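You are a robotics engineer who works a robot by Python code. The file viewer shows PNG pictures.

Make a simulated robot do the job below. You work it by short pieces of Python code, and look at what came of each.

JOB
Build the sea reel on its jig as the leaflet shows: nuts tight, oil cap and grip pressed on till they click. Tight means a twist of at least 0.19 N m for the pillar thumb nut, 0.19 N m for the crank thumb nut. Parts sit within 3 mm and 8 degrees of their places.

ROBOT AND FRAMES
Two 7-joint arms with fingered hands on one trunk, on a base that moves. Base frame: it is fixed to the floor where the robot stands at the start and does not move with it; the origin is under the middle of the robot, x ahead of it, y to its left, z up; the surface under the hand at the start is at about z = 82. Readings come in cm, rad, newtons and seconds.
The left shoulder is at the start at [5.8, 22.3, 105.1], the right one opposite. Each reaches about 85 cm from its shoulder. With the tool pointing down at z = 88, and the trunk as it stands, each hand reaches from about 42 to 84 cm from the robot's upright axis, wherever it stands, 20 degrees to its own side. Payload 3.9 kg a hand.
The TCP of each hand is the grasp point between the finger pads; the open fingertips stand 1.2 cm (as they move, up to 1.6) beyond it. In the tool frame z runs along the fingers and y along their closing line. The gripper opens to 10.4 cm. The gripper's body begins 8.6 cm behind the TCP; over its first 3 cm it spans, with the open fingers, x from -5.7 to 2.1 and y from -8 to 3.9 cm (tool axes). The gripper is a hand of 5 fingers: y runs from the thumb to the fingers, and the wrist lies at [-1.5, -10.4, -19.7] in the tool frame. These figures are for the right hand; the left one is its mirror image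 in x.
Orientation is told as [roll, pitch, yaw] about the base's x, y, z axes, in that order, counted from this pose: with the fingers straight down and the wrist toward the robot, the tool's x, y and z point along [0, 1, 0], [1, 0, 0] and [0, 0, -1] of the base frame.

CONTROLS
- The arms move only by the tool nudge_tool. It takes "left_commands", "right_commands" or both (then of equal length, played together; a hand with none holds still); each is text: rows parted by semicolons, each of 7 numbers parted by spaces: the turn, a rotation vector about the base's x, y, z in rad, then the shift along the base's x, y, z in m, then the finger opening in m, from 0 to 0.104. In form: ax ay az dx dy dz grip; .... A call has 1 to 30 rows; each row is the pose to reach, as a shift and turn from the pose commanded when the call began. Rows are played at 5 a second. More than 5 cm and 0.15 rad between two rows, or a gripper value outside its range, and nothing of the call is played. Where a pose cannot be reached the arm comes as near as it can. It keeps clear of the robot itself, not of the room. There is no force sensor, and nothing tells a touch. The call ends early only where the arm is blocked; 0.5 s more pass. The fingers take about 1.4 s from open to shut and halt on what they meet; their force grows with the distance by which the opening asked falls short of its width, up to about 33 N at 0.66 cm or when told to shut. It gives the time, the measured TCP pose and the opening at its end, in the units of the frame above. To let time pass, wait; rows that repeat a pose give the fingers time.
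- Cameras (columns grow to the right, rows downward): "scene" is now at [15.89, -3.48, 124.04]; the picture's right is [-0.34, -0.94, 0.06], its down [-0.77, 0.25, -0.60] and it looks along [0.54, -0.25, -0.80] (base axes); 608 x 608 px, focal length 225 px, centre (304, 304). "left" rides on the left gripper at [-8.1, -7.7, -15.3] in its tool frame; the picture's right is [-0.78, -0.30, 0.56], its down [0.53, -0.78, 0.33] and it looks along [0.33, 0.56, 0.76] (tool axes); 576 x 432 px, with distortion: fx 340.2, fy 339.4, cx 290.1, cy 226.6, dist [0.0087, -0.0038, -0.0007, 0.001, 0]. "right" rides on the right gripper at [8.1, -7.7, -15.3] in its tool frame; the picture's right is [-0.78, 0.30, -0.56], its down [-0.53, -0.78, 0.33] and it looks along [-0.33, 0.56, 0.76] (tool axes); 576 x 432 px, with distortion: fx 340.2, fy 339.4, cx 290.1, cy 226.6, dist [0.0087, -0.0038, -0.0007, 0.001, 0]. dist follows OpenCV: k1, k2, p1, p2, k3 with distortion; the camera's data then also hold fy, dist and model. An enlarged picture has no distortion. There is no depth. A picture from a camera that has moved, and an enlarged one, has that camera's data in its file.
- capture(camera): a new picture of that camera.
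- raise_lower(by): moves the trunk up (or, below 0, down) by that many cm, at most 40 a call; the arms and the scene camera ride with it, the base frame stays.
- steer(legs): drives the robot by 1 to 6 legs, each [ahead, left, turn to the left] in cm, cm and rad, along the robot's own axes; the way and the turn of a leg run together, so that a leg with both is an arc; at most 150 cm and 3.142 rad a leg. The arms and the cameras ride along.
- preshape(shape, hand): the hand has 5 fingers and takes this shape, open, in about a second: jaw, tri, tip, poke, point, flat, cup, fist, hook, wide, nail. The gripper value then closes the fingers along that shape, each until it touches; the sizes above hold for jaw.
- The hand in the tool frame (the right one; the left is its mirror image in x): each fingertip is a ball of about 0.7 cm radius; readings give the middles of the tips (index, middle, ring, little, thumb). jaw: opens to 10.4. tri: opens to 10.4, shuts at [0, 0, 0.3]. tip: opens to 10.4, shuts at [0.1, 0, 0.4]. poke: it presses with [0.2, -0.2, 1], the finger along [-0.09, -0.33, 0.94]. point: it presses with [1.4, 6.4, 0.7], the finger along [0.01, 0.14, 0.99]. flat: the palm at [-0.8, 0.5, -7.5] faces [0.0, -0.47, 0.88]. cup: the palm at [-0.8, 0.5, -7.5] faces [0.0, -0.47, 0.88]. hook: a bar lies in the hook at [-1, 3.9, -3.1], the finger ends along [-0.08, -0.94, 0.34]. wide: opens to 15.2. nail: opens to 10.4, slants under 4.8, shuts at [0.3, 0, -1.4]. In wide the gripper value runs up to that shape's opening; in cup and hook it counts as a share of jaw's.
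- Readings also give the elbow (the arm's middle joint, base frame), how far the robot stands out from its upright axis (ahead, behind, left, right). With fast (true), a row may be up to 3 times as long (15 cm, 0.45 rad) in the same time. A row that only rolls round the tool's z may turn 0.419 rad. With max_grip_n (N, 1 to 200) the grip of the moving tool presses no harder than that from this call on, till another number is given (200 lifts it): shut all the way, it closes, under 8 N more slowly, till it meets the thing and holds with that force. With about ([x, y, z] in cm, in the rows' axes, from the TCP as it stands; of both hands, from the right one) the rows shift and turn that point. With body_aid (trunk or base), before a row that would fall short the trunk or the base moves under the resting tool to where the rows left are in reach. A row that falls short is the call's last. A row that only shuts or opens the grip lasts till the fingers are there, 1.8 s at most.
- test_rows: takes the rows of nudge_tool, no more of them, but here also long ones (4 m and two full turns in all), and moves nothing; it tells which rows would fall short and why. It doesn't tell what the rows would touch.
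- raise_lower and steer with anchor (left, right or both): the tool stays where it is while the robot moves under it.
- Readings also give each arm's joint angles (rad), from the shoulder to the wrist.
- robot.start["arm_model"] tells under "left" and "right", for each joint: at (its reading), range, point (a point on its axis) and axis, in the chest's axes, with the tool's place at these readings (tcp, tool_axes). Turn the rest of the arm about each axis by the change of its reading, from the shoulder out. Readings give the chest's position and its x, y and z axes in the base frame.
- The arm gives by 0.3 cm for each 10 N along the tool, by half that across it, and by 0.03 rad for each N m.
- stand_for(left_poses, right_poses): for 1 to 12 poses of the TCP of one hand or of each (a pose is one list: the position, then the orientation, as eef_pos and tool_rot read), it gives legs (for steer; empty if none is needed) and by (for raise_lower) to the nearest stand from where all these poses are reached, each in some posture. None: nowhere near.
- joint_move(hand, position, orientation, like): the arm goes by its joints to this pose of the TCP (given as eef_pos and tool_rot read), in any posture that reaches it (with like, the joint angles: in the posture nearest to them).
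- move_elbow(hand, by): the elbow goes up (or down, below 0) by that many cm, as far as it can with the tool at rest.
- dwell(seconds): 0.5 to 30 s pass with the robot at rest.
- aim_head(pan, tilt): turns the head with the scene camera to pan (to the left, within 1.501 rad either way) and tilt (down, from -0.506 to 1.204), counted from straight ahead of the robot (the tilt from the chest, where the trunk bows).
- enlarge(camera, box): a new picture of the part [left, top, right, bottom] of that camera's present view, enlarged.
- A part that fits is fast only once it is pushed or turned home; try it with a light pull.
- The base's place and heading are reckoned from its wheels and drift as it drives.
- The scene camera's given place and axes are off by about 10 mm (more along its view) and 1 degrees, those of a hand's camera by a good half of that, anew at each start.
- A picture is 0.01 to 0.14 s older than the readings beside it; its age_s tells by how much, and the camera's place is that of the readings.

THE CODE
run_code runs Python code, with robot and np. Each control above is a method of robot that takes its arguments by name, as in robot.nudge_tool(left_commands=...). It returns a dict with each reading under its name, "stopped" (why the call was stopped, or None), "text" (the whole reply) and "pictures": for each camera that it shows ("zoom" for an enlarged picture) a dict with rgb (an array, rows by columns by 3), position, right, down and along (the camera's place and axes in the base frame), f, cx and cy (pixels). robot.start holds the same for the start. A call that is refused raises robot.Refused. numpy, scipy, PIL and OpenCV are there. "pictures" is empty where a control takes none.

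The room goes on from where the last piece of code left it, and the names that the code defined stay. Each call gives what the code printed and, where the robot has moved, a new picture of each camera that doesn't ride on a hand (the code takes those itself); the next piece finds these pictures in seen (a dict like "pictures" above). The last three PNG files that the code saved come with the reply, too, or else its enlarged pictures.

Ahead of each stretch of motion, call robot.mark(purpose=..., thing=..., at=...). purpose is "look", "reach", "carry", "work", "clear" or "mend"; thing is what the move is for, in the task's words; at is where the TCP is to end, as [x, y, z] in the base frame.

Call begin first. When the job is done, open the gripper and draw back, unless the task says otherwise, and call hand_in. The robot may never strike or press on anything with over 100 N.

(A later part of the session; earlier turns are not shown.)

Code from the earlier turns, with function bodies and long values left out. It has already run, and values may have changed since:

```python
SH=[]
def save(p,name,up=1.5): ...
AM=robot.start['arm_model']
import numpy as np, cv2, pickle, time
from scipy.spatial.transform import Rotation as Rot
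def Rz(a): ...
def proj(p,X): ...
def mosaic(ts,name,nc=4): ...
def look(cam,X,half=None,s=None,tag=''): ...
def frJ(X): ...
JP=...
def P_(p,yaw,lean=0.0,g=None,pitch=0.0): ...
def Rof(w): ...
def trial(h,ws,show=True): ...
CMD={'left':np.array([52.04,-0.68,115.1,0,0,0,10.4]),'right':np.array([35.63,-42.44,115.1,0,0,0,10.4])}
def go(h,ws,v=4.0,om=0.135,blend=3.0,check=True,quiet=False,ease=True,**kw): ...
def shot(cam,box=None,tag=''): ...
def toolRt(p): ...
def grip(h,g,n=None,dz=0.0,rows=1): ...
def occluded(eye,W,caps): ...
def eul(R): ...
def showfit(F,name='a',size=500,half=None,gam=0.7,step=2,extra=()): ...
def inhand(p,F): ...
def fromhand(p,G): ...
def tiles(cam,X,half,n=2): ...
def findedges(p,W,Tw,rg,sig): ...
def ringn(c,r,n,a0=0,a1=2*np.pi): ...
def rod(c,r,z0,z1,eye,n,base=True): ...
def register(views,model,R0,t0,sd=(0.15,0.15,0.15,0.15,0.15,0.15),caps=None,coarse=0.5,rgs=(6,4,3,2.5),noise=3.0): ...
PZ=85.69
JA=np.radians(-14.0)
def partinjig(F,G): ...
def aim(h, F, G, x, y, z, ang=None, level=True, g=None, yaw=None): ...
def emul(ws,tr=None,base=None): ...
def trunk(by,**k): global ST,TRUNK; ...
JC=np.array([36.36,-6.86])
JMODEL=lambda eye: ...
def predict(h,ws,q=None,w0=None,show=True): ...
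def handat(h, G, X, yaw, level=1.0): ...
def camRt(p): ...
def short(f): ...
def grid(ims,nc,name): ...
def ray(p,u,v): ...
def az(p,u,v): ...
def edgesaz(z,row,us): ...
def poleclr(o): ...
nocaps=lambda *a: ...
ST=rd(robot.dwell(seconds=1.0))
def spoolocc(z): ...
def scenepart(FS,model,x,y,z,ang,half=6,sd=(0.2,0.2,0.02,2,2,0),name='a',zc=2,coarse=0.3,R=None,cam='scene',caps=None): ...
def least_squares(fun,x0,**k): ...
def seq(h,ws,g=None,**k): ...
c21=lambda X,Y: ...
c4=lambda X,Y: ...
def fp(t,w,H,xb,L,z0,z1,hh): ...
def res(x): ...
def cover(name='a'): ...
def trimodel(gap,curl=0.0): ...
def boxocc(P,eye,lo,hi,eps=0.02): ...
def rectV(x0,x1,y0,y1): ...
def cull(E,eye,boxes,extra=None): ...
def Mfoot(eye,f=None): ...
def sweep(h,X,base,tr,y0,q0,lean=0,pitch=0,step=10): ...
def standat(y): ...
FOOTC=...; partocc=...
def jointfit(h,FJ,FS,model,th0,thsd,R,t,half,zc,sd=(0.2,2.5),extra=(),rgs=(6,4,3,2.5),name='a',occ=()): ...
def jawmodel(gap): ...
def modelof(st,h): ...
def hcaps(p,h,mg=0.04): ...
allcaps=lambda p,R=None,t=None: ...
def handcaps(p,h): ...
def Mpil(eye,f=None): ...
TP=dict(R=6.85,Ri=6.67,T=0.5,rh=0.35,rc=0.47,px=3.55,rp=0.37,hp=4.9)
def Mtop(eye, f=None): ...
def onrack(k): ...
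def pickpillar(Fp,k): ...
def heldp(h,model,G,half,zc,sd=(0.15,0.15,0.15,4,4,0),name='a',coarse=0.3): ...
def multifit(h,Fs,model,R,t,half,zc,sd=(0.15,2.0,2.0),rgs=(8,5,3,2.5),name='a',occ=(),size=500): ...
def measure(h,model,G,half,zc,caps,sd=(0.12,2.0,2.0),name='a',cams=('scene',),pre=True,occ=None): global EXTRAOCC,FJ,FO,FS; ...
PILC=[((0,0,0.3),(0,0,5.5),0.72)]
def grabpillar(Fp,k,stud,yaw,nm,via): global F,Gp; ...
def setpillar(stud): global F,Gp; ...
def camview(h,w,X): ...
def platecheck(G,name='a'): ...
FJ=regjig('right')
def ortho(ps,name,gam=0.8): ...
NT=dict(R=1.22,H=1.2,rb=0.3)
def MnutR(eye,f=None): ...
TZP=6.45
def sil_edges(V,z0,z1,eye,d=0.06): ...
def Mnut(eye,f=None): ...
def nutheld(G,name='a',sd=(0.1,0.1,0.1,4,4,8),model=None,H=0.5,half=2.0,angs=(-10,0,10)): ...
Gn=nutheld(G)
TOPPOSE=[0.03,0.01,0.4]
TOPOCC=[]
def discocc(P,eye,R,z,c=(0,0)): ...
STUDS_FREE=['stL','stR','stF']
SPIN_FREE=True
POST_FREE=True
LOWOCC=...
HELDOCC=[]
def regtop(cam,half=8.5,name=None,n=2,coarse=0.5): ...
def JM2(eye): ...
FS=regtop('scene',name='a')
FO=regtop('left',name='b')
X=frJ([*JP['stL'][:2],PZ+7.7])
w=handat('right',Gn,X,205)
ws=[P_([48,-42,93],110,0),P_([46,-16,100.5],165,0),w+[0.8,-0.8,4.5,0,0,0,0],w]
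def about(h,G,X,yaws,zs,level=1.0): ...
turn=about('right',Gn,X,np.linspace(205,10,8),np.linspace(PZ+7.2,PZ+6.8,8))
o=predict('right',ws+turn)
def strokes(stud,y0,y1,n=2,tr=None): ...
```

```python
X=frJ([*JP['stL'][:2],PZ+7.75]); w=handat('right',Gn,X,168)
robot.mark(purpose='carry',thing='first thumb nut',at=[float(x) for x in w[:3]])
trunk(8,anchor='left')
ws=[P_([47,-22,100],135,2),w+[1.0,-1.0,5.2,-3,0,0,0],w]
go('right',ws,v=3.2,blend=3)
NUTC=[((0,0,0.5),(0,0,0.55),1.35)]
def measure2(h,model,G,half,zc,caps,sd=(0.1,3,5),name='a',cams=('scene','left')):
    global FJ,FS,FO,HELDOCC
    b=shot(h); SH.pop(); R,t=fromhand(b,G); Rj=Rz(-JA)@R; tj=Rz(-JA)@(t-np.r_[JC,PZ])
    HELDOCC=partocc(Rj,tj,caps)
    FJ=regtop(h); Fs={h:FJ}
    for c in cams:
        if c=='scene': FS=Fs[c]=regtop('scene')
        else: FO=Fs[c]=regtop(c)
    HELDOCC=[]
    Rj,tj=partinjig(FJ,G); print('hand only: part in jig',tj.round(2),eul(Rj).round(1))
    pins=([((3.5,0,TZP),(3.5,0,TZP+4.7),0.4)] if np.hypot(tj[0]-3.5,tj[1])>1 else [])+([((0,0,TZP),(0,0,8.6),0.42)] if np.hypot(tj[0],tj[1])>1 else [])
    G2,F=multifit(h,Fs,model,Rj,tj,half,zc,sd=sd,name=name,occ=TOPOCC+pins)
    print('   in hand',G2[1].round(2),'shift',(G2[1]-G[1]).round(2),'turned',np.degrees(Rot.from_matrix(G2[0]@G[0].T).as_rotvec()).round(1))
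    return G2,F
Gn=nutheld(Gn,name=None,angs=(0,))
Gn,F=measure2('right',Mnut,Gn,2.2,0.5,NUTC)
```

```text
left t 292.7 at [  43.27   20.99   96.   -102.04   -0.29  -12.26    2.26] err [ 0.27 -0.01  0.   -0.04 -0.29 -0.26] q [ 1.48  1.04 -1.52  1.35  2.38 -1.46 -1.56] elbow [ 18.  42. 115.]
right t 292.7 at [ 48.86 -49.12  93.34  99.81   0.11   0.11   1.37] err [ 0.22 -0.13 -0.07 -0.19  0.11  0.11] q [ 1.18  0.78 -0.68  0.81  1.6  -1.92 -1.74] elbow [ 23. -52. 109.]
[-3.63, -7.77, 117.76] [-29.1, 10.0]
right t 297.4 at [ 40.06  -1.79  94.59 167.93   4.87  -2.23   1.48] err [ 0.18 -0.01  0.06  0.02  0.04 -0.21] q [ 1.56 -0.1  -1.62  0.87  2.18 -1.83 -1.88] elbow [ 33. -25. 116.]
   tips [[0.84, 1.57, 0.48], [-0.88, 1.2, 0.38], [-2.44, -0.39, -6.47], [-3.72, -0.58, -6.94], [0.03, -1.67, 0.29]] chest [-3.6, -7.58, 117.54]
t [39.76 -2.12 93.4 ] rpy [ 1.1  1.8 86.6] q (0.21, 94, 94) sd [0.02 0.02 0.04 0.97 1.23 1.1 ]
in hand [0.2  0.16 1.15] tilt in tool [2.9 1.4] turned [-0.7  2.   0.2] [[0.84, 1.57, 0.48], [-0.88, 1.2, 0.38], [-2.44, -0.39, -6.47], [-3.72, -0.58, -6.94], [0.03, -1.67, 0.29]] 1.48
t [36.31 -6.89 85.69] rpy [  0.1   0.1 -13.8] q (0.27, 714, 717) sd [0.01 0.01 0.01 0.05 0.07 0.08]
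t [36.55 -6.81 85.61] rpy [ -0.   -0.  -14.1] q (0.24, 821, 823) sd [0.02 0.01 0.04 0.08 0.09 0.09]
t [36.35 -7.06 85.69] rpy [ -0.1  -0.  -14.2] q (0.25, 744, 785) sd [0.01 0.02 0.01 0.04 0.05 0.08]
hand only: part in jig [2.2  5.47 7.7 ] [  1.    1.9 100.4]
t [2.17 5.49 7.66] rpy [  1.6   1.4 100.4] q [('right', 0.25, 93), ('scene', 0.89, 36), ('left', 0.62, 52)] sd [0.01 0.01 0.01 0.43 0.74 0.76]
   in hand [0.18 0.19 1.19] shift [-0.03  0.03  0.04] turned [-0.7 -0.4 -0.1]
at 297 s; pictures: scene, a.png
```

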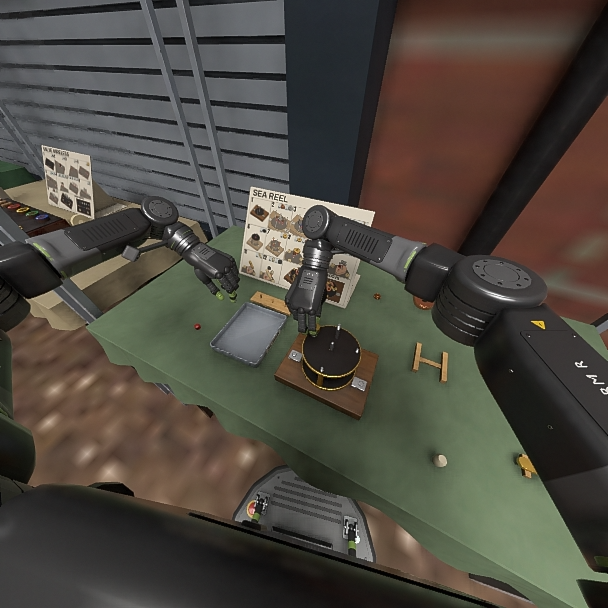

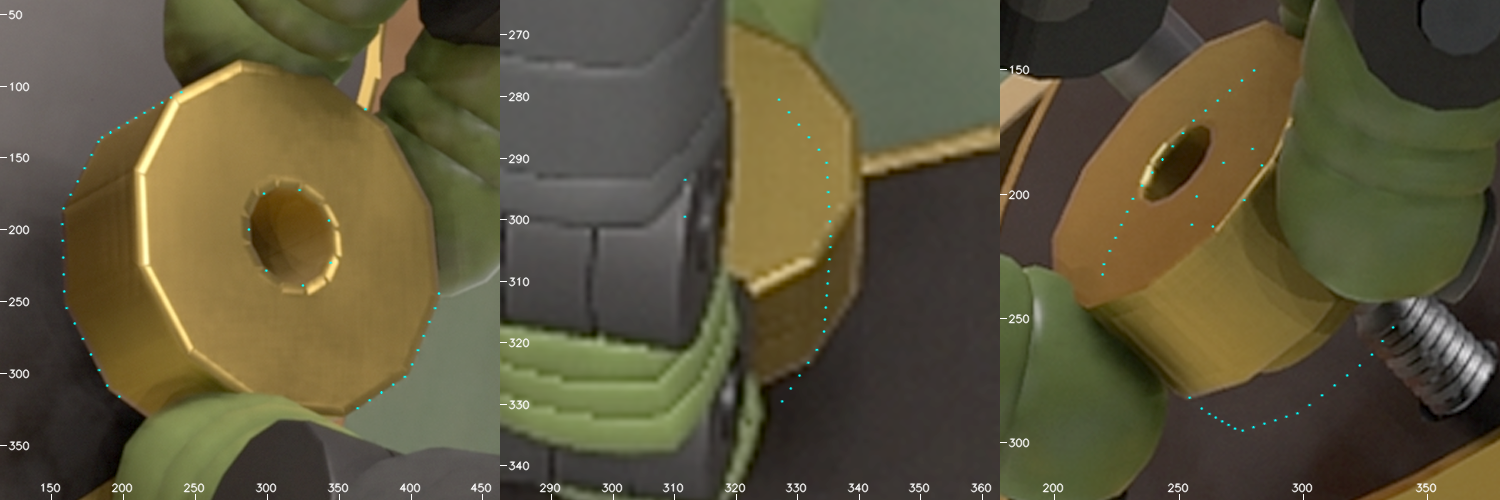

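```python
vs=F['views']
tc=camRt(vs[0])[1]; d=(tc-F['t'])/np.linalg.norm(tc-F['t'])
def multipar(vs,model,th0,thsd,R,t,sd=(0.2,3,5),rgs=(14,8,5,3,2.5),name='a',occ=(),size=520):
    keys=list(thsd); th=np.array([th0[k] for k in keys],float)
    sc=np.r_[np.ones(3)*sd[0],[np.radians(sd[1])]*2,np.radians(max(sd[2],1e-3)),[thsd[k] for k in keys]]; x=np.zeros(len(sc))
    pose=lambda x:(Rot.from_rotvec(x[3:6]).as_matrix()@R,t+x[:3])
    def par(x): dd=dict(th0); dd.update(zip(keys,th+x[6:])); return dd
    def pts(x,eye): E=model(eye,par(x)); return np.concatenate([e[0] for e in E]),np.concatenate([e[1] for e in E])
    for rg in rgs:
        data=[]
        for p in vs:
            Rr,tt=pose(x); tc=camRt(p)[1]; eye=(tc-tt)@Rr; P,T=pts(x,eye); Wp=P@Rr.T+tt
            oc=occluded(tc,Wp,handcaps(p,'left')+handcaps(p,'right')+[(np.array(a,float),np.array(b,float),r) for a,b,r in occ]); uv=proj(p,Wp); H_,Wd=p['rgb'].shape[:2]
            ok=np.where(~oc&(uv[:,0]>4)&(uv[:,0]<Wd-5)&(uv[:,1]>4)&(uv[:,1]<H_-5))[0]
            if len(ok)<5: continue
            J=np.zeros((len(ok),3,len(keys)))
            for k in range(len(keys)):
                xx=x.copy(); xx[6+k]+=1e-6; P2=pts(xx,eye)[0]
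                if len(P2)==len(P): J[:,:,k]=(P2-P)[ok]/1e-6
            data.append((p,P[ok],J,x[6:].copy())+tuple(findedges(p,Wp[ok],(T@Rr.T)[ok],rg,max(0.9,rg/4))))
        def res(x,raw=False):
            Rr,tt=pose(x); r=[]
            for p,P,J,x0,q,n,wt in data:
                e=((proj(p,(P+J@(x[6:]-x0))@Rr.T+tt)-q)*n).sum(1)
                r.append(e[wt>0.3] if raw else wt*np.sign(e)*np.sqrt(2*(np.sqrt(1+(e/0.7)**2)-1))*0.35)
            return r if raw else np.concatenate(r+[x/sc])
        r=least_squares(res,x,x_scale=sc,max_nfev=12); x=r.x
    Rr,tt=pose(x); S=np.sqrt(np.diag(np.linalg.inv(r.jac.T@r.jac)))
    F=dict(R=Rr,t=tt,views=[d[0] for d in data],pts=[(d[1]+d[2]@(x[6:]-d[3]))@Rr.T+tt for d in data],q=[(d[0]['cam'],round(float(np.median(np.abs(e))),2),len(e)) for d,e in zip(data,res(x,True))],sd=S[:6]*[1,1,1,57.3,57.3,57.3],x=x,par=par(x))
    F['ts']=showfit(F,name,size); print({k:round(float(F['par'][k]),3) for k in keys})
    return F
F3=multipar(vs,Mnut,dict(R=1.235,H=1.0,rb=0.33),dict(R=0.04,H=0.06,rb=0.03),F['R'],F['t']+0.7*d,name='a')
save(vs[2],'b',1.8)
```

```text
t [2.37 5.34 8.02] rpy [  1.2   2.1 100.9] q [('right', 0.17, 103), ('scene', 0.53, 57), ('left', 0.23, 78)] sd [0.01 0.   0.01 0.34 0.47 0.7 ]
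{'R': 1.258, 'H': 1.019, 'rb': 0.338}
at 297 s; pictures: a.png, b.png
```

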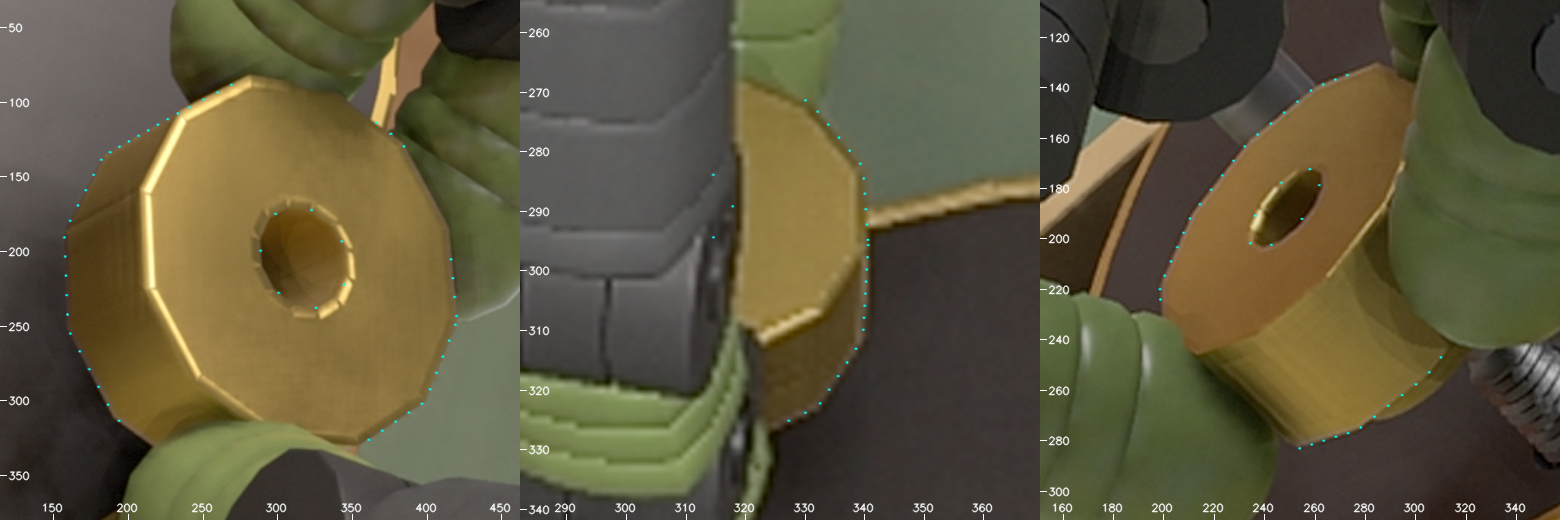

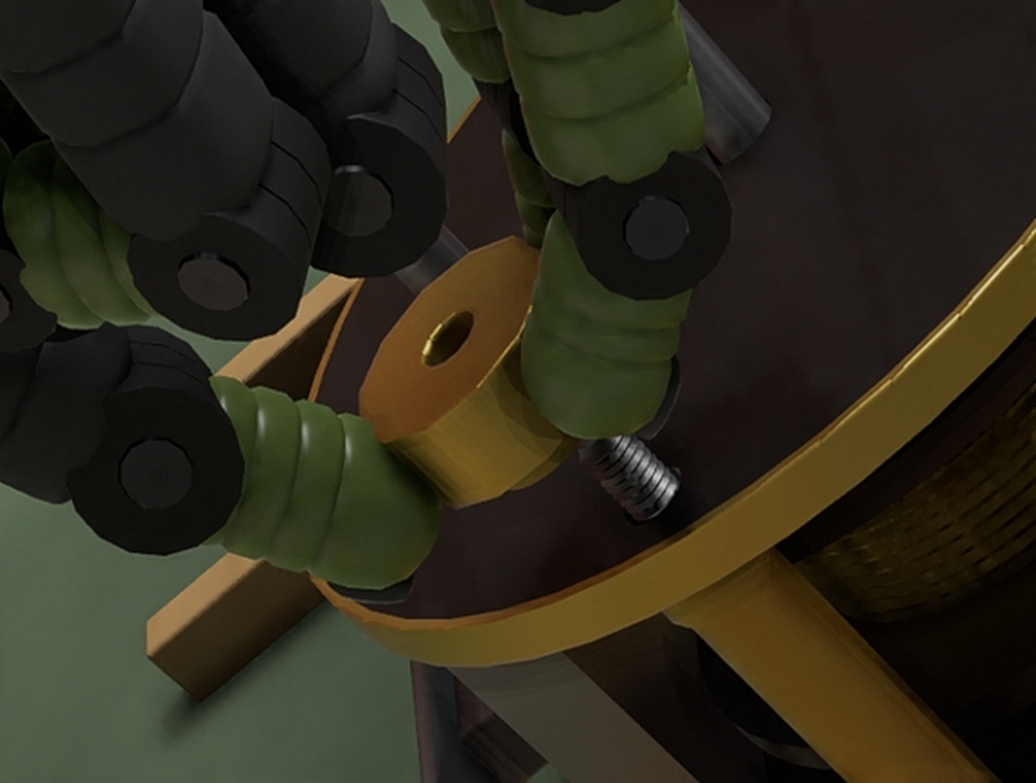

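```python
NT.update(R=1.258,H=1.02,rb=0.338); HB=0.3
Gn=inhand(F3['views'][0],F3); print(Gn[1].round(2))
sx,sy=JP['stL'][:2]
w=aim('right',FJ,Gn,sx,sy,7.75); c=CMD['right'].copy(); w[6]=0
seq('right',[c+(w-c)*s for s in (0.5,1.0)])
Gn,F=measure2('right',Mnut,Gn,2.2,0.5,NUTC)
```

```text
[0.36 0.01 0.84]
right t 298.2 at [ 39.66  -1.69  94.35 168.05   2.58  -1.32   1.48] err [ 0.13 -0.1   0.08  0.08  0.01 -0.15] q [ 1.56 -0.06 -1.61  0.95  2.17 -1.78 -1.87] elbow [ 33. -26. 116.]
t [36.32 -6.91 85.7 ] rpy [  0.1   0.1 -13.7] q (0.26, 709, 715) sd [0.01 0.01 0.01 0.05 0.07 0.07]
t [36.55 -6.82 85.61] rpy [ -0.   -0.  -14.1] q (0.25, 817, 819) sd [0.02 0.01 0.04 0.08 0.09 0.09]
t [36.35 -7.06 85.7 ] rpy [ -0.2  -0.  -14.2] q (0.27, 722, 758) sd [0.01 0.02 0.01 0.05 0.05 0.08]
hand only: part in jig [2.05 5.51 7.76] [ -0.1  -0.  100.9]
t [2.06 5.5  7.78] rpy [ -0.1  -0.1 100.5] q [('right', 0.26, 105), ('scene', 0.46, 51), ('left', 0.2, 77)] sd [0.01 0.   0.   0.28 0.44 0.67]
   in hand [0.37 0.   0.83] shift [ 0.01 -0.01 -0.01] turned [-0.1 -0.1  0.4]
at 298 s; pictures: scene, a.png
```

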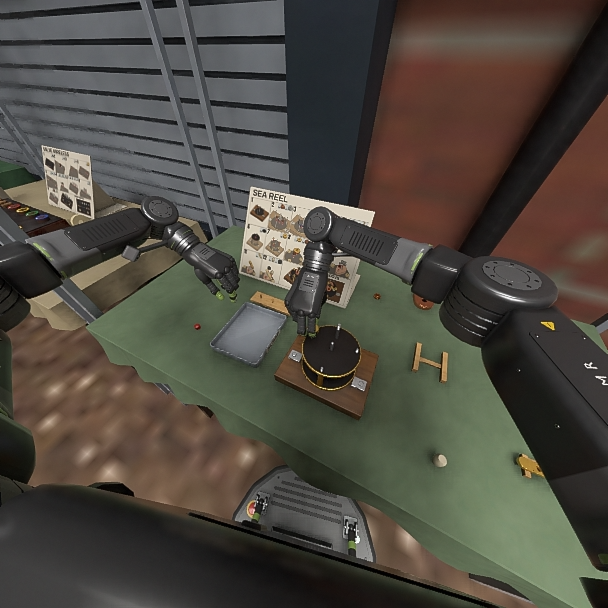

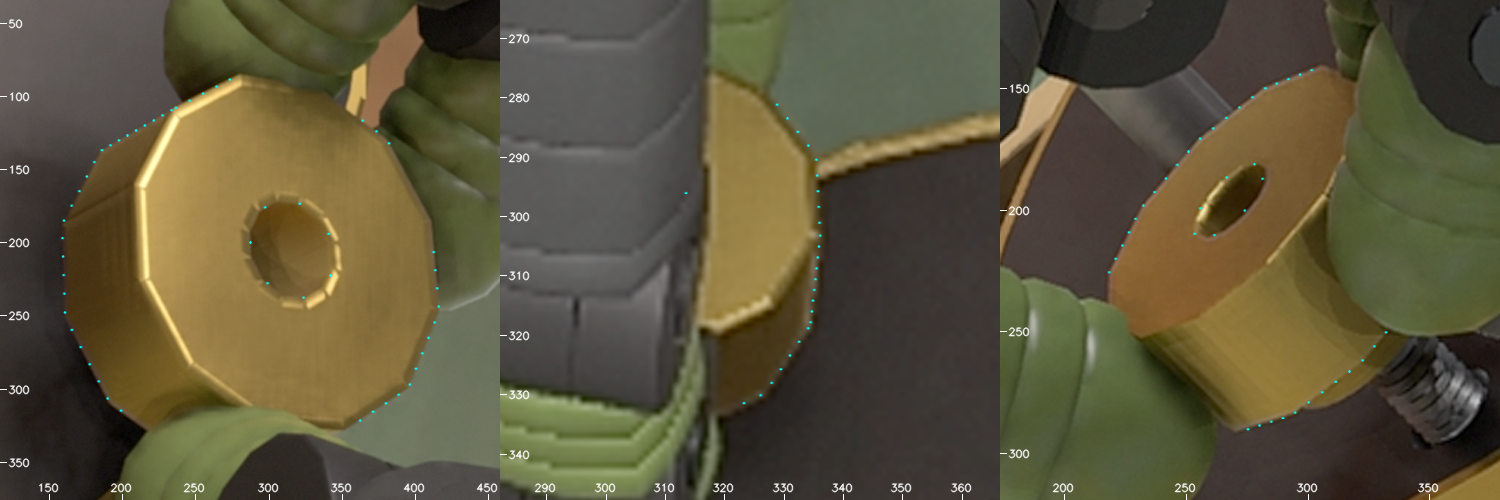

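```python
seq('right',[aim('right',FJ,Gn,sx,sy,z) for z in (7.6,7.42,7.25,7.15)])
Gn,F=measure2('right',Mnut,Gn,2.2,0.5,NUTC)
```

```text
right t 299.2 at [ 39.63  -1.74  93.74 168.05   2.58  -1.32   1.46] err [ 0.17 -0.14  0.09  0.08 -0.11 -0.09] q [ 1.55 -0.06 -1.61  0.95  2.16 -1.77 -1.87] elbow [ 33. -26. 115.]
t [36.29 -6.99 85.66] rpy [  0.1   0.1 -13.7] q (0.26, 708, 711) sd [0.01 0.01 0.01 0.05 0.07 0.08]
t [36.54 -6.81 85.61] rpy [ -0.   -0.  -14.1] q (0.24, 816, 817) sd [0.02 0.01 0.04 0.08 0.09 0.09]
t [36.34 -7.06 85.69] rpy [ -0.2  -0.  -14.2] q (0.27, 660, 684) sd [0.01 0.02 0.01 0.05 0.05 0.08]
hand only: part in jig [1.97 5.49 7.24] [ -0.   -0.1 100.5]
t [1.99 5.47 7.25] rpy [  0.4   0.2 100.4] q [('right', 0.26, 114), ('scene', 0.47, 51), ('left', 0.23, 85)] sd [0.01 0.   0.   0.29 0.44 0.64]
   in hand [ 0.39 -0.02  0.82] shift [ 0.01 -0.02 -0.01] turned [-0.3  0.3  0.1]
at 299 s; pictures: scene, a.png
```

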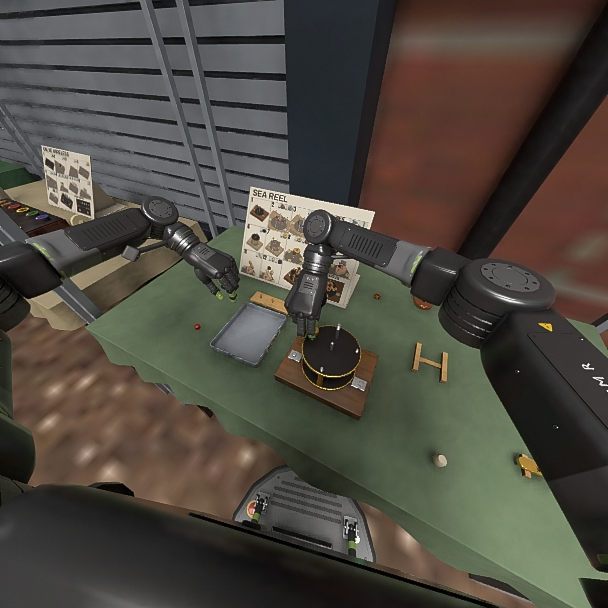

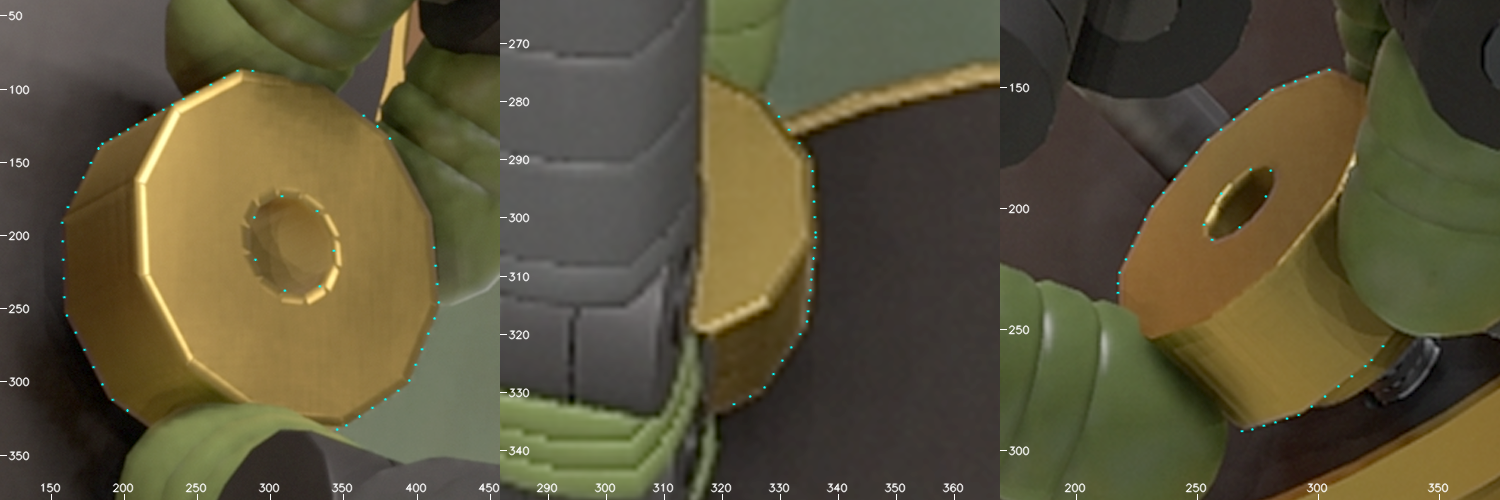

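```python
import inspect, time
for f in [about,handat,aim,measure2,go,seq,grip]:
    print('=====',f.__name__)
    try:
        r=short(f)
        if r: print(r)
    except Exception as e: print(e)
print(Gn)
print(type(FJ), FJ.keys() if hasattr(FJ,'keys') else '')
print(NT, NUTC)
```

```text
===== about
zip + NULL yaws, zs call2 get_iter y z swap L0 swap get_iter for_iter unpack_sequence =>y, z; handat + NULL h, G X 0 [] X 1 [] z L3 y, level call5 list_append jump_backward end_for pop_top swap =>z; =>y; RET; swap pop_top swap =>z; =>y; reraise
===== handat
CMD h [] .copy + NULL|self call0 =>w, yaw; w 3 store_subscr Rof + NULL w call1 =>R; Rot .from_rotvec + NULL|self np .cross + NULL|self R, G 0 [] @ None None : 2 L2 [] U call2 level * call1 .as_matrix + NULL|self call0 =>dR, dR; R @ =>R; wfromR + NULL R, yaw call2 unpack_sequence =>y, l; =>pt; P_ + NULL np .array + NULL|self X call1 R, G 1 [] @ - y, l None pt call5 RET;
===== aim
toolRt + NULL F 'views' [] 0 [] call1 unpack_sequence =>Rt, tt; F 'cmd' [] =>c, Rt; G 0 [] @ =>Rp; level to_bool if_false Rp None None : 2 L2 [] =>zc; np .cross + NULL|self zc, F 'R' [] None None : 2 L2 [] call2 =>ax; Rot .from_rotvec + NULL|self ax, level True is_op if_false 1 jump_forward level * call1 .as_matrix + NULL|self call0 =>dR; jump_forward np .eye + NULL|self 3 call1 =>dR; eul + NULL F 'R' [] .T dR @ Rp @ call1 2 [] =>cur; ang if_not_none 0 jump_forward ang cur - 180 + 360 % 180 - =>d; yaw if_none yaw, c 3 [] - =>d; Rz + NULL np .radians + NULL|self d call1 call1 dR @ =>dR; F 'R' [] np .array + NULL|self x, y z L3 float call2 @ F 't' [] + dR Rt @ G 1 [] @ - =>td; wfromR + NULL dR Rof + NULL c call1 @ c 3 [] d + call2 unpack_sequence =>y_; =>l; =>pt; P_ + NULL c None 3 binary_slice td + tt - y_ l g pt call5 RET;
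===== measure2
shot + NULL h call1 =>b; SH .pop + NULL|self call0 pop_top fromhand + NULL b, G call2 unpack_sequence =>R, t; Rz + NULL JA unary_negative call1 R @ =>Rj; Rz + NULL JA unary_negative call1 t np .r_ JC PZ L2 [] - @ =>tj; partocc + NULL Rj, tj caps call3 =>HELDOCC; regtop + NULL h call1 =>FJ; h FJ build_map =>Fs; cams get_iter for_iter =>c; c 'scene' bool(==) if_false regtop + NULL 'scene' call1 copy =>FS; Fs, c store_subscr jump_backward regtop + NULL c call1 copy =>FO; Fs, c store_subscr jump_backward end_for pop_top L0 =>HELDOCC; partinjig + NULL FJ G call2 unpack_sequence =>Rj, tj; print + NULL 'hand only: part in jig' tj .round + NULL|self 2 call1 eul + NULL Rj call1 .round + NULL|self 1 call1 call3 pop_top np .hypot + NULL|self tj 0 [] 3.5 - tj 1 [] call2 1 bool(>) if_false 3.5 0 TZP L3 3.5 0 TZP 4.7 + L3 0.4 L3 L1 jump_forward L0 np .hypot + NULL|self tj 0 [] tj 1 [] call2 1 bool(>) if_false 0 0 TZP L3 (0, 0, 8.6) 0.42 L3 L1 jump_forward L0 + =>pins; multifit + NULL h, Fs model, Rj tj, half zc, sd name TOPOCC pins + ('sd', 'name', 'occ') call_kw unpack_sequence =>G2; =>F; print + NULL '   in hand' G2 1 [] .round + NULL|self 2 call1 'shift' G2 1 [] G 1 [] - .round + NULL|self 2 call1 'turned' np .degrees + NULL|self Rot .from_matrix + NULL|self G2 0 [] G 0 [] .T @ call1 .as_rotvec + NULL|self call0 call1 .round + NULL|self 1 call1 call6 pop_top G2 F L2 RET;
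===== go
dense + NULL h, ws v, om blend, ease call6 =>W; check to_bool if_false len + NULL W call1 30 bool(<=) if_false W jump_forward np .unique + NULL|self np .linspace + NULL|self 0 len + NULL W call1 1 - 30 call3 .round + NULL|self call0 .astype + NULL|self int call1 call1 get_iter i swap L0 swap get_iter for_iter =>i, W; i [] list_append jump_backward end_for pop_top swap =>i; =>Wt; robot .test_rows () build_map h '_commands' + rowtext + NULL h, Wt call2 build_map dict_merge call_function_ex 'text' [] =>t; t .startswith + NULL|self 'every' call1 to_bool if_true RuntimeError + NULL t call1 raise_varargs play + NULL h, W L2 build_map kw dict_merge call_function_ex =>r; quiet to_bool if_true stat + NULL h True call2 pop_top r RET; swap pop_top swap =>i; reraise
===== seq
L0 =>W; ws get_iter for_iter =>w; np .array + NULL|self w float call2 =>w; np .isnan + NULL|self w 6 [] call1 to_bool if_false W to_bool if_false W -1 [] jump_forward CMD h [] 6 [] w 6 store_subscr W .append + NULL|self w call1 pop_top jump_backward end_for pop_top play + NULL h, W L2 build_map k dict_merge call_function_ex =>r; stat + NULL h call1 pop_top r RET;
===== grip
CMD h [] .copy + NULL|self call0 =>w, w; 2 copy copy [] dz += swap swap store_subscr g, w 6 store_subscr n if_not_none build_map jump_forward dict + NULL n ('max_grip_n',) call_kw =>kw; w L1 rows * =>W; dz to_bool if_false w .copy + NULL|self call0 =>w1; CMD h [] 6 [] w1 6 store_subscr w1 L1 W + =>W; play + NULL h, W L2 build_map kw dict_merge call_function_ex pop_top stat + NULL h True call2 pop_top return_const None
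(array([[-0.988,  0.151,  0.042],
       [ 0.151,  0.988,  0.015],
       [-0.039,  0.021, -0.999]]), array([ 0.385, -0.016,  0.816]))
<class 'dict'> dict_keys(['R', 't', 'pts', 'views', 'q', 'sd', 'x', 'ts', 'cmd'])
{'R': 1.258, 'H': 1.02, 'rb': 0.338} [((0, 0, 0.5), (0, 0, 0.55), 1.35)]
at 299 s; pictures: none, as the robot has not moved
```

```python
stL=(1.995,5.475)
c0=CMD['right'].copy()
R0=Rof(c0); Xn=c0[:3]+R0@Gn[1]
print('nut centre cmd',Xn)
robot.mark(purpose='work',thing='pillar thumb nut',at=[float(x) for x in c0[:3]])
yaws=[168,160,150,140,130,120]
zs=[Xn[2]-0.1,Xn[2]-0.12,Xn[2]-0.13,Xn[2]-0.14,Xn[2]-0.15,Xn[2]-0.16]
ws=about('right',Gn,Xn,yaws,zs)
for w in ws: print(np.round(w,2))
seq('right',ws)
G2,F=measure2('right',Mnut,Gn,2.0,0.5,NUTC)
print(F['t'],eul(F['R']))
```

```text
nut centre cmd [39.375 -2.018 92.848]
[ 39.46  -1.61  93.55 168.01   2.4   -0.85    nan]
[ 39.51  -1.62  93.53 160.01   2.4   -0.85    nan]
[ 39.58  -1.65  93.52 150.01   2.4   -0.85    nan]
[ 39.64  -1.69  93.51 140.01   2.4   -0.85    nan]
[ 39.69  -1.75  93.5  130.01   2.4   -0.85    nan]
[ 39.74  -1.8   93.49 120.01   2.4   -0.85    nan]
right t 300.7 at [ 39.97  -1.78  93.65 120.26   2.58  -0.97   1.43] err [ 0.23  0.02  0.16  0.26  0.18 -0.12] q [ 1.55  0.25 -1.62  1.37  2.13 -1.19 -1.11] elbow [ 32. -36. 116.]
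t [36.31 -6.86 85.65] rpy [  0.    0.  -14.3] q (0.25, 440, 447) sd [0.01 0.01 0.01 0.13 0.09 0.11]
t [36.54 -6.82 85.59] rpy [ -0.  -0. -14.] q (0.25, 802, 804) sd [0.02 0.01 0.04 0.08 0.09 0.09]
t [36.37 -7.06 85.68] rpy [ -0.1  -0.  -14.2] q (0.25, 733, 744) sd [0.01 0.02 0.01 0.05 0.05 0.08]
hand only: part in jig [1.99 5.43 7.14] [-0.   0.2 53.3]
t [2.02 5.48 7.14] rpy [-2.3  1.2 53.5] q [('right', 0.49, 102), ('scene', 0.33, 98), ('left', 1.52, 12)] sd [0.01 0.01 0.02 0.61 0.54 0.76]
   in hand [ 0.33 -0.    0.81] shift [-0.06  0.02 -0.  ] turned [ 2.4  0.7 -0.1]
[2.018 5.479 7.143] [-2.259  1.202 53.469]
at 301 s; pictures: scene, a.png
```

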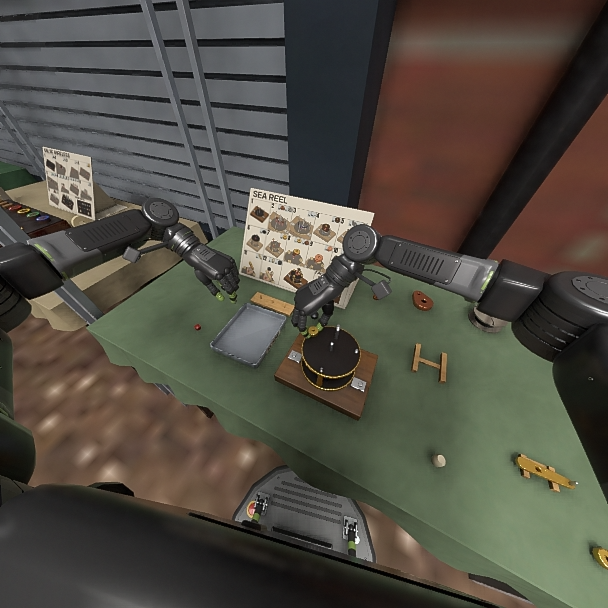

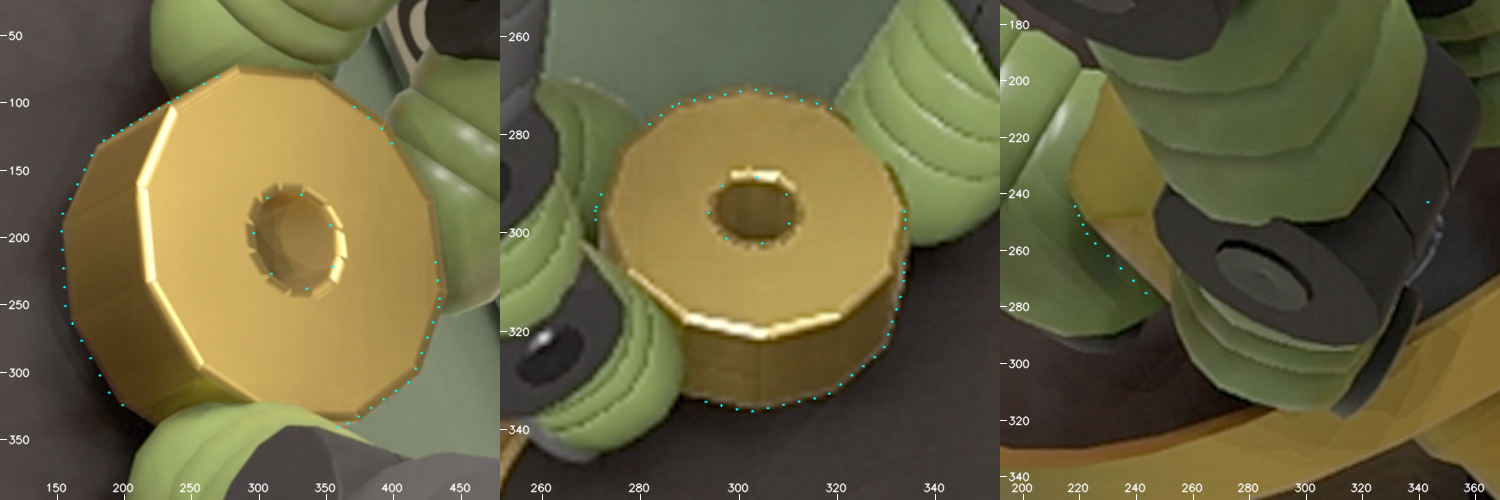

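```python
Rt,tt=toolRt(FJ['views'][0])
print('measured nut centre',tt+Rt@G2[1], 'cmd centre',CMD['right'][:3]+Rof(CMD['right'])@G2[1], 'stud by fit',FJ['t']+FJ['R']@np.array([1.995,5.475,7.14]))
print(ST['right_eef_pos'],ST['right_fingertips'])
# earlier right pictures
for i,p in list(enumerate(SH))[-12:]:
    try:
        if p.get('cam')=='right':
            R_,t_=toolRt(p); print(i,p.get('tag'),t_, t_+R_@Gn[1])
    except Exception as e: print(i,e)
print(SH[-1].keys())
```

```text
measured nut centre [39.623 -2.053 92.8  ] cmd centre [39.417 -1.977 92.69 ] stud by fit [39.6   -2.051 92.797]
[39.97, -1.78, 93.65] [[1.09, 1.53, 0.35], [-1.02, 1.07, 0.39], [-2.44, -0.39, -6.47], [-3.72, -0.58, -6.94], [-0.01, -1.77, 0.3]]
638  [39.943 -1.878 93.596] [39.582 -2.094 92.798]
639  [39.943 -1.878 93.596] [39.582 -2.094 92.798]
640  [39.943 -1.878 93.596] [39.582 -2.094 92.798]
641  [39.943 -1.878 93.596] [39.582 -2.094 92.798]
647  [39.943 -1.878 93.596] [39.582 -2.094 92.798]
dict_keys(['position', 'right', 'down', 'along', 'f', 'cx', 'cy', 'age_s', 'rgb', 'cam', 'tag', 'box', 'st', 'id', 'stand', 'cmd'])
at 301 s; pictures: none, as the robot has not moved
```

```python
last=None
for i,p in list(enumerate(SH))[-90:]:
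    if p.get('cam')=='right':
        R_,t_=toolRt(p); c=p['cmd']['right'] if isinstance(p['cmd'],dict) else p['cmd']
        k=tuple(np.round(c[:4],2))
        if k!=last: print(i,np.round(c,2),'err',(t_-c[:3]).round(2)); last=k
```

```text
563 [35.5  -6.95 91.84 80.32  1.7  -0.48 12.5 ] err [ 0.14  0.14 -0.07]
566 [35.5  -6.95 91.24 80.32  1.7  -0.48 15.  ] err [ 0.18 -0.04  0.03]
587 [ 48.6 -49.3  90.5 100.    0.    0.    9.5] err [ 0.2  -0.16 -0.03]
591 [ 48.55 -49.3   85.3  100.     0.     0.     4.4 ] err [ 0.1  -0.09  0.11]
592 [ 48.64 -48.99  83.01 100.     0.     0.     3.5 ] err [ 0.16 -0.03  0.06]
593 [ 48.64 -48.99  85.41 100.     0.     0.     0.  ] err [ 0.12 -0.13 -0.13]
601 [ 39.88  -1.78  94.53 167.91   4.83  -2.02   0.  ] err [ 0.14 -0.09 -0.  ]
614 [ 39.53  -1.59  94.27 167.97   2.56  -1.17   0.  ] err [ 0.21 -0.08  0.01]
626 [ 39.46  -1.6   93.65 167.97   2.69  -1.23   0.  ] err [ 0.15 -0.14  0.07]
638 [ 39.74  -1.8   93.49 120.01   2.4   -0.85   0.  ] err [ 0.21 -0.07  0.11]
at 301 s; pictures: none, as the robot has not moved
```

```python
Gn=(Gn[0],(Gn[1]+G2[1])/2)
c0=CMD['right'].copy(); Xn=c0[:3]+Rof(c0)@Gn[1]
yaws=list(np.linspace(120,10,8)[1:])
zs=list(Xn[2]-np.linspace(0,0.12,8)[1:])
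ws=about('right',Gn,Xn,yaws,zs)
print(trial('right',[np.r_[w[:6],0] for w in ws]))
seq('right',ws)
G2,F=measure2('right',Mnut,Gn,2.0,0.5,NUTC)
print(F['t'],eul(F['R']))
```

```text
every row is in reach 
(True, 'every row is in reach', [array([ 39.754,  -1.851,  93.479, 112.671,   2.4  ,  -0.85 ,   0.   ]), array([ 39.773,  -1.897,  93.471, 105.338,   2.4  ,  -0.85 ,   0.   ]), array([39.78 , -1.946, 93.463, 98.004,  2.4  , -0.85 ,  0.   ]), array([39.785, -1.996, 93.455, 90.67 ,  2.4  , -0.85 ,  0.   ]), array([39.78 , -2.045, 93.447, 83.337,  2.4  , -0.85 ,  0.   ]), array([39.772, -2.094, 93.439, 76.003,  2.4  , -0.85 ,  0.   ]), array([39.756, -2.141, 93.431, 68.669,  2.4  , -0.85 ,  0.   ]), array([39.735, -2.186, 93.423, 61.336,  2.4  , -0.85 ,  0.   ]), array([39.708, -2.228, 93.415, 54.002,  2.4  , -0.85 ,  0.   ]), array([39.676, -2.265, 93.407, 46.668,  2.4  , -0.85 ,  0.   ]), array([39.64 , -2.3  , 93.399, 39.335,  2.4  , -0.85 ,  0.   ]), array([39.599, -2.327, 93.391, 32.001,  2.4  , -0.85 ,  0.   ]), array([39.556, -2.353, 93.383, 24.667,  2.4  , -0.85 ,  0.   ]), array([39.508, -2.368, 93.375, 17.334,  2.4  , -0.85 ,  0.   ]), array([39.461, -2.383, 93.367, 10.   ,  2.4  , -0.85 ,  0.   ])])
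right t 302.7 at [39.67 -2.52 93.72 10.14  2.41 -0.92  1.27] err [ 0.21 -0.14  0.35  0.14  0.01 -0.07] q [ 1.75  0.23 -1.85  2.    0.91 -1.31  1.77] elbow [ 32. -36. 122.]
t [36.44 -6.96 85.77] rpy [  0.1  -0.1 -14.1] q (0.33, 377, 387) sd [0.01 0.01 0.02 0.05 0.1  0.1 ]
t [36.55 -6.84 85.62] rpy [ -0.   -0.  -14.1] q (0.23, 766, 814) sd [0.02 0.01 0.05 0.09 0.1  0.09]
t [36.36 -7.07 85.72] rpy [ -0.1  -0.  -14.3] q (0.31, 764, 772) sd [0.01 0.02 0.01 0.04 0.05 0.08]
hand only: part in jig [1.93 5.42 7.07] [ -0.1  -0.  -57. ]
t [1.95 5.48 7.21] rpy [ -0.4   0.1 -57.6] q [('right', 0.2, 114), ('scene', 0.29, 61), ('left', 0.2, 105)] sd [0.01 0.   0.01 0.28 0.38 0.58]
   in hand [0.41 0.04 0.68] shift [ 0.05  0.05 -0.13] turned [0.3 0.  0.6]
[1.952 5.475 7.206] [ -0.387   0.053 -57.612]
at 303 s; pictures: scene, a.png
```

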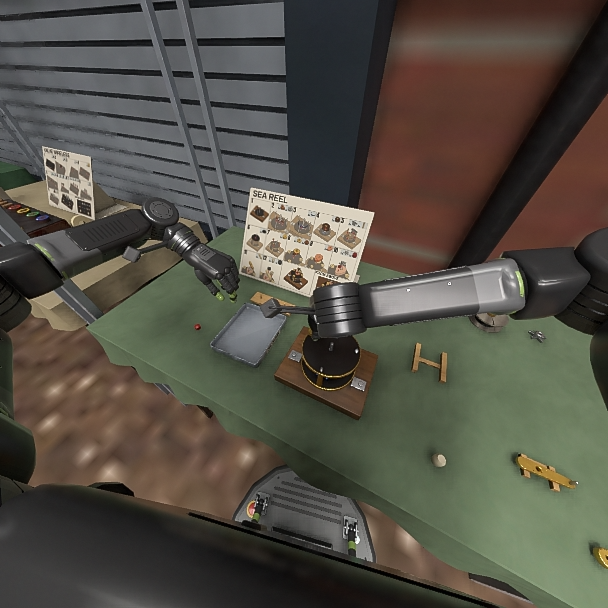

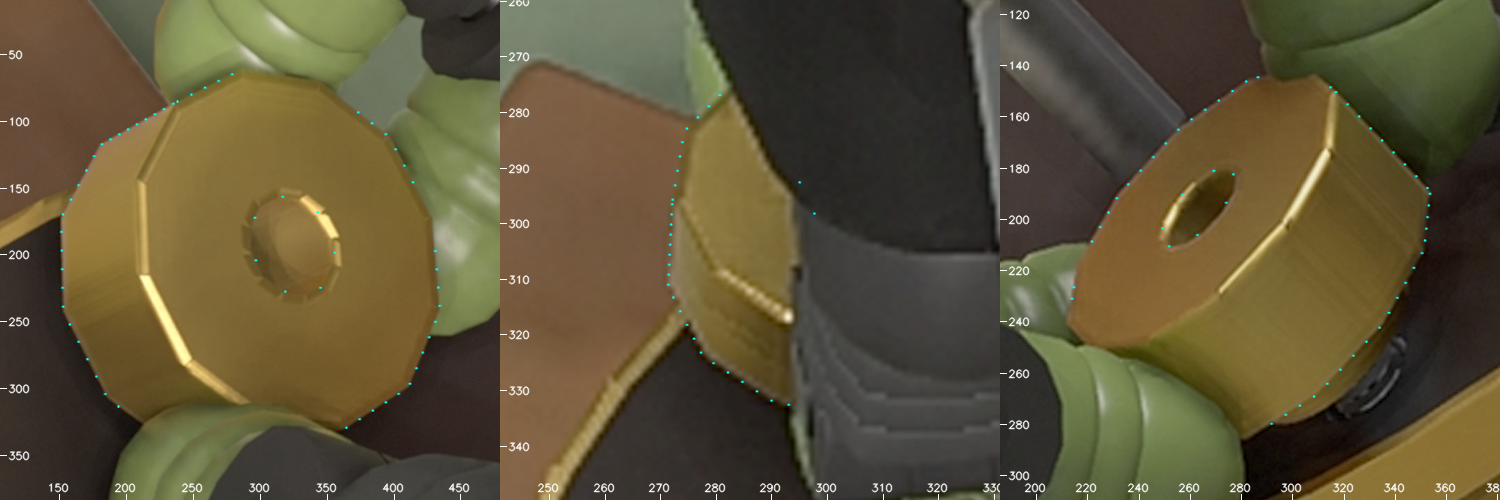

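```python
Xw=FO['t']+FO['R']@np.array([1.995,5.475,7.0])
p=look('left',Xw,half=2.6)
def J2W(F,P): return np.asarray(P)@F['R'].T+F['t']
def circ(c,r,n=48):
    a=np.linspace(0,2*np.pi,n); return np.c_[c[0]+r*np.cos(a),c[1]+r*np.sin(a),np.full(n,c[2])]
from PIL import Image, ImageDraw
def overlay(p,curves,name=None,up=1.6,gam=0.6):
    a=(255*(p['rgb']/255.)**gam).astype(np.uint8)
    I=Image.fromarray(a); I=I.resize((int(I.width*up),int(I.height*up)),Image.LANCZOS); d=ImageDraw.Draw(I)
    for C,col in curves:
        for X in C:
            u,v=proj(p,X)[:2]; u=(u+0.5)*up-0.5; v=(v+0.5)*up-0.5
            d.ellipse([u-1,v-1,u+1,v+1],fill=col)
    if name: I.save(name+'.png')
    return I
I=overlay(p,[(J2W(FO,circ((1.995,5.475,6.45),0.28,16)),'red'),(J2W(FO,circ((1.995,5.475,7.27),0.28,16)),'red'),(J2W(FO,circ((1.995,5.475,7.2),1.258)),'cyan')],'a')
p2=look('right',FJ['t']+FJ['R']@np.array([1.995,5.475,7.0]),half=2.6)
I=overlay(p2,[(J2W(FJ,circ((1.995,5.475,6.45),0.28,16)),'red')],'b')
```

```text
at 303 s; pictures: a.png, b.png
```

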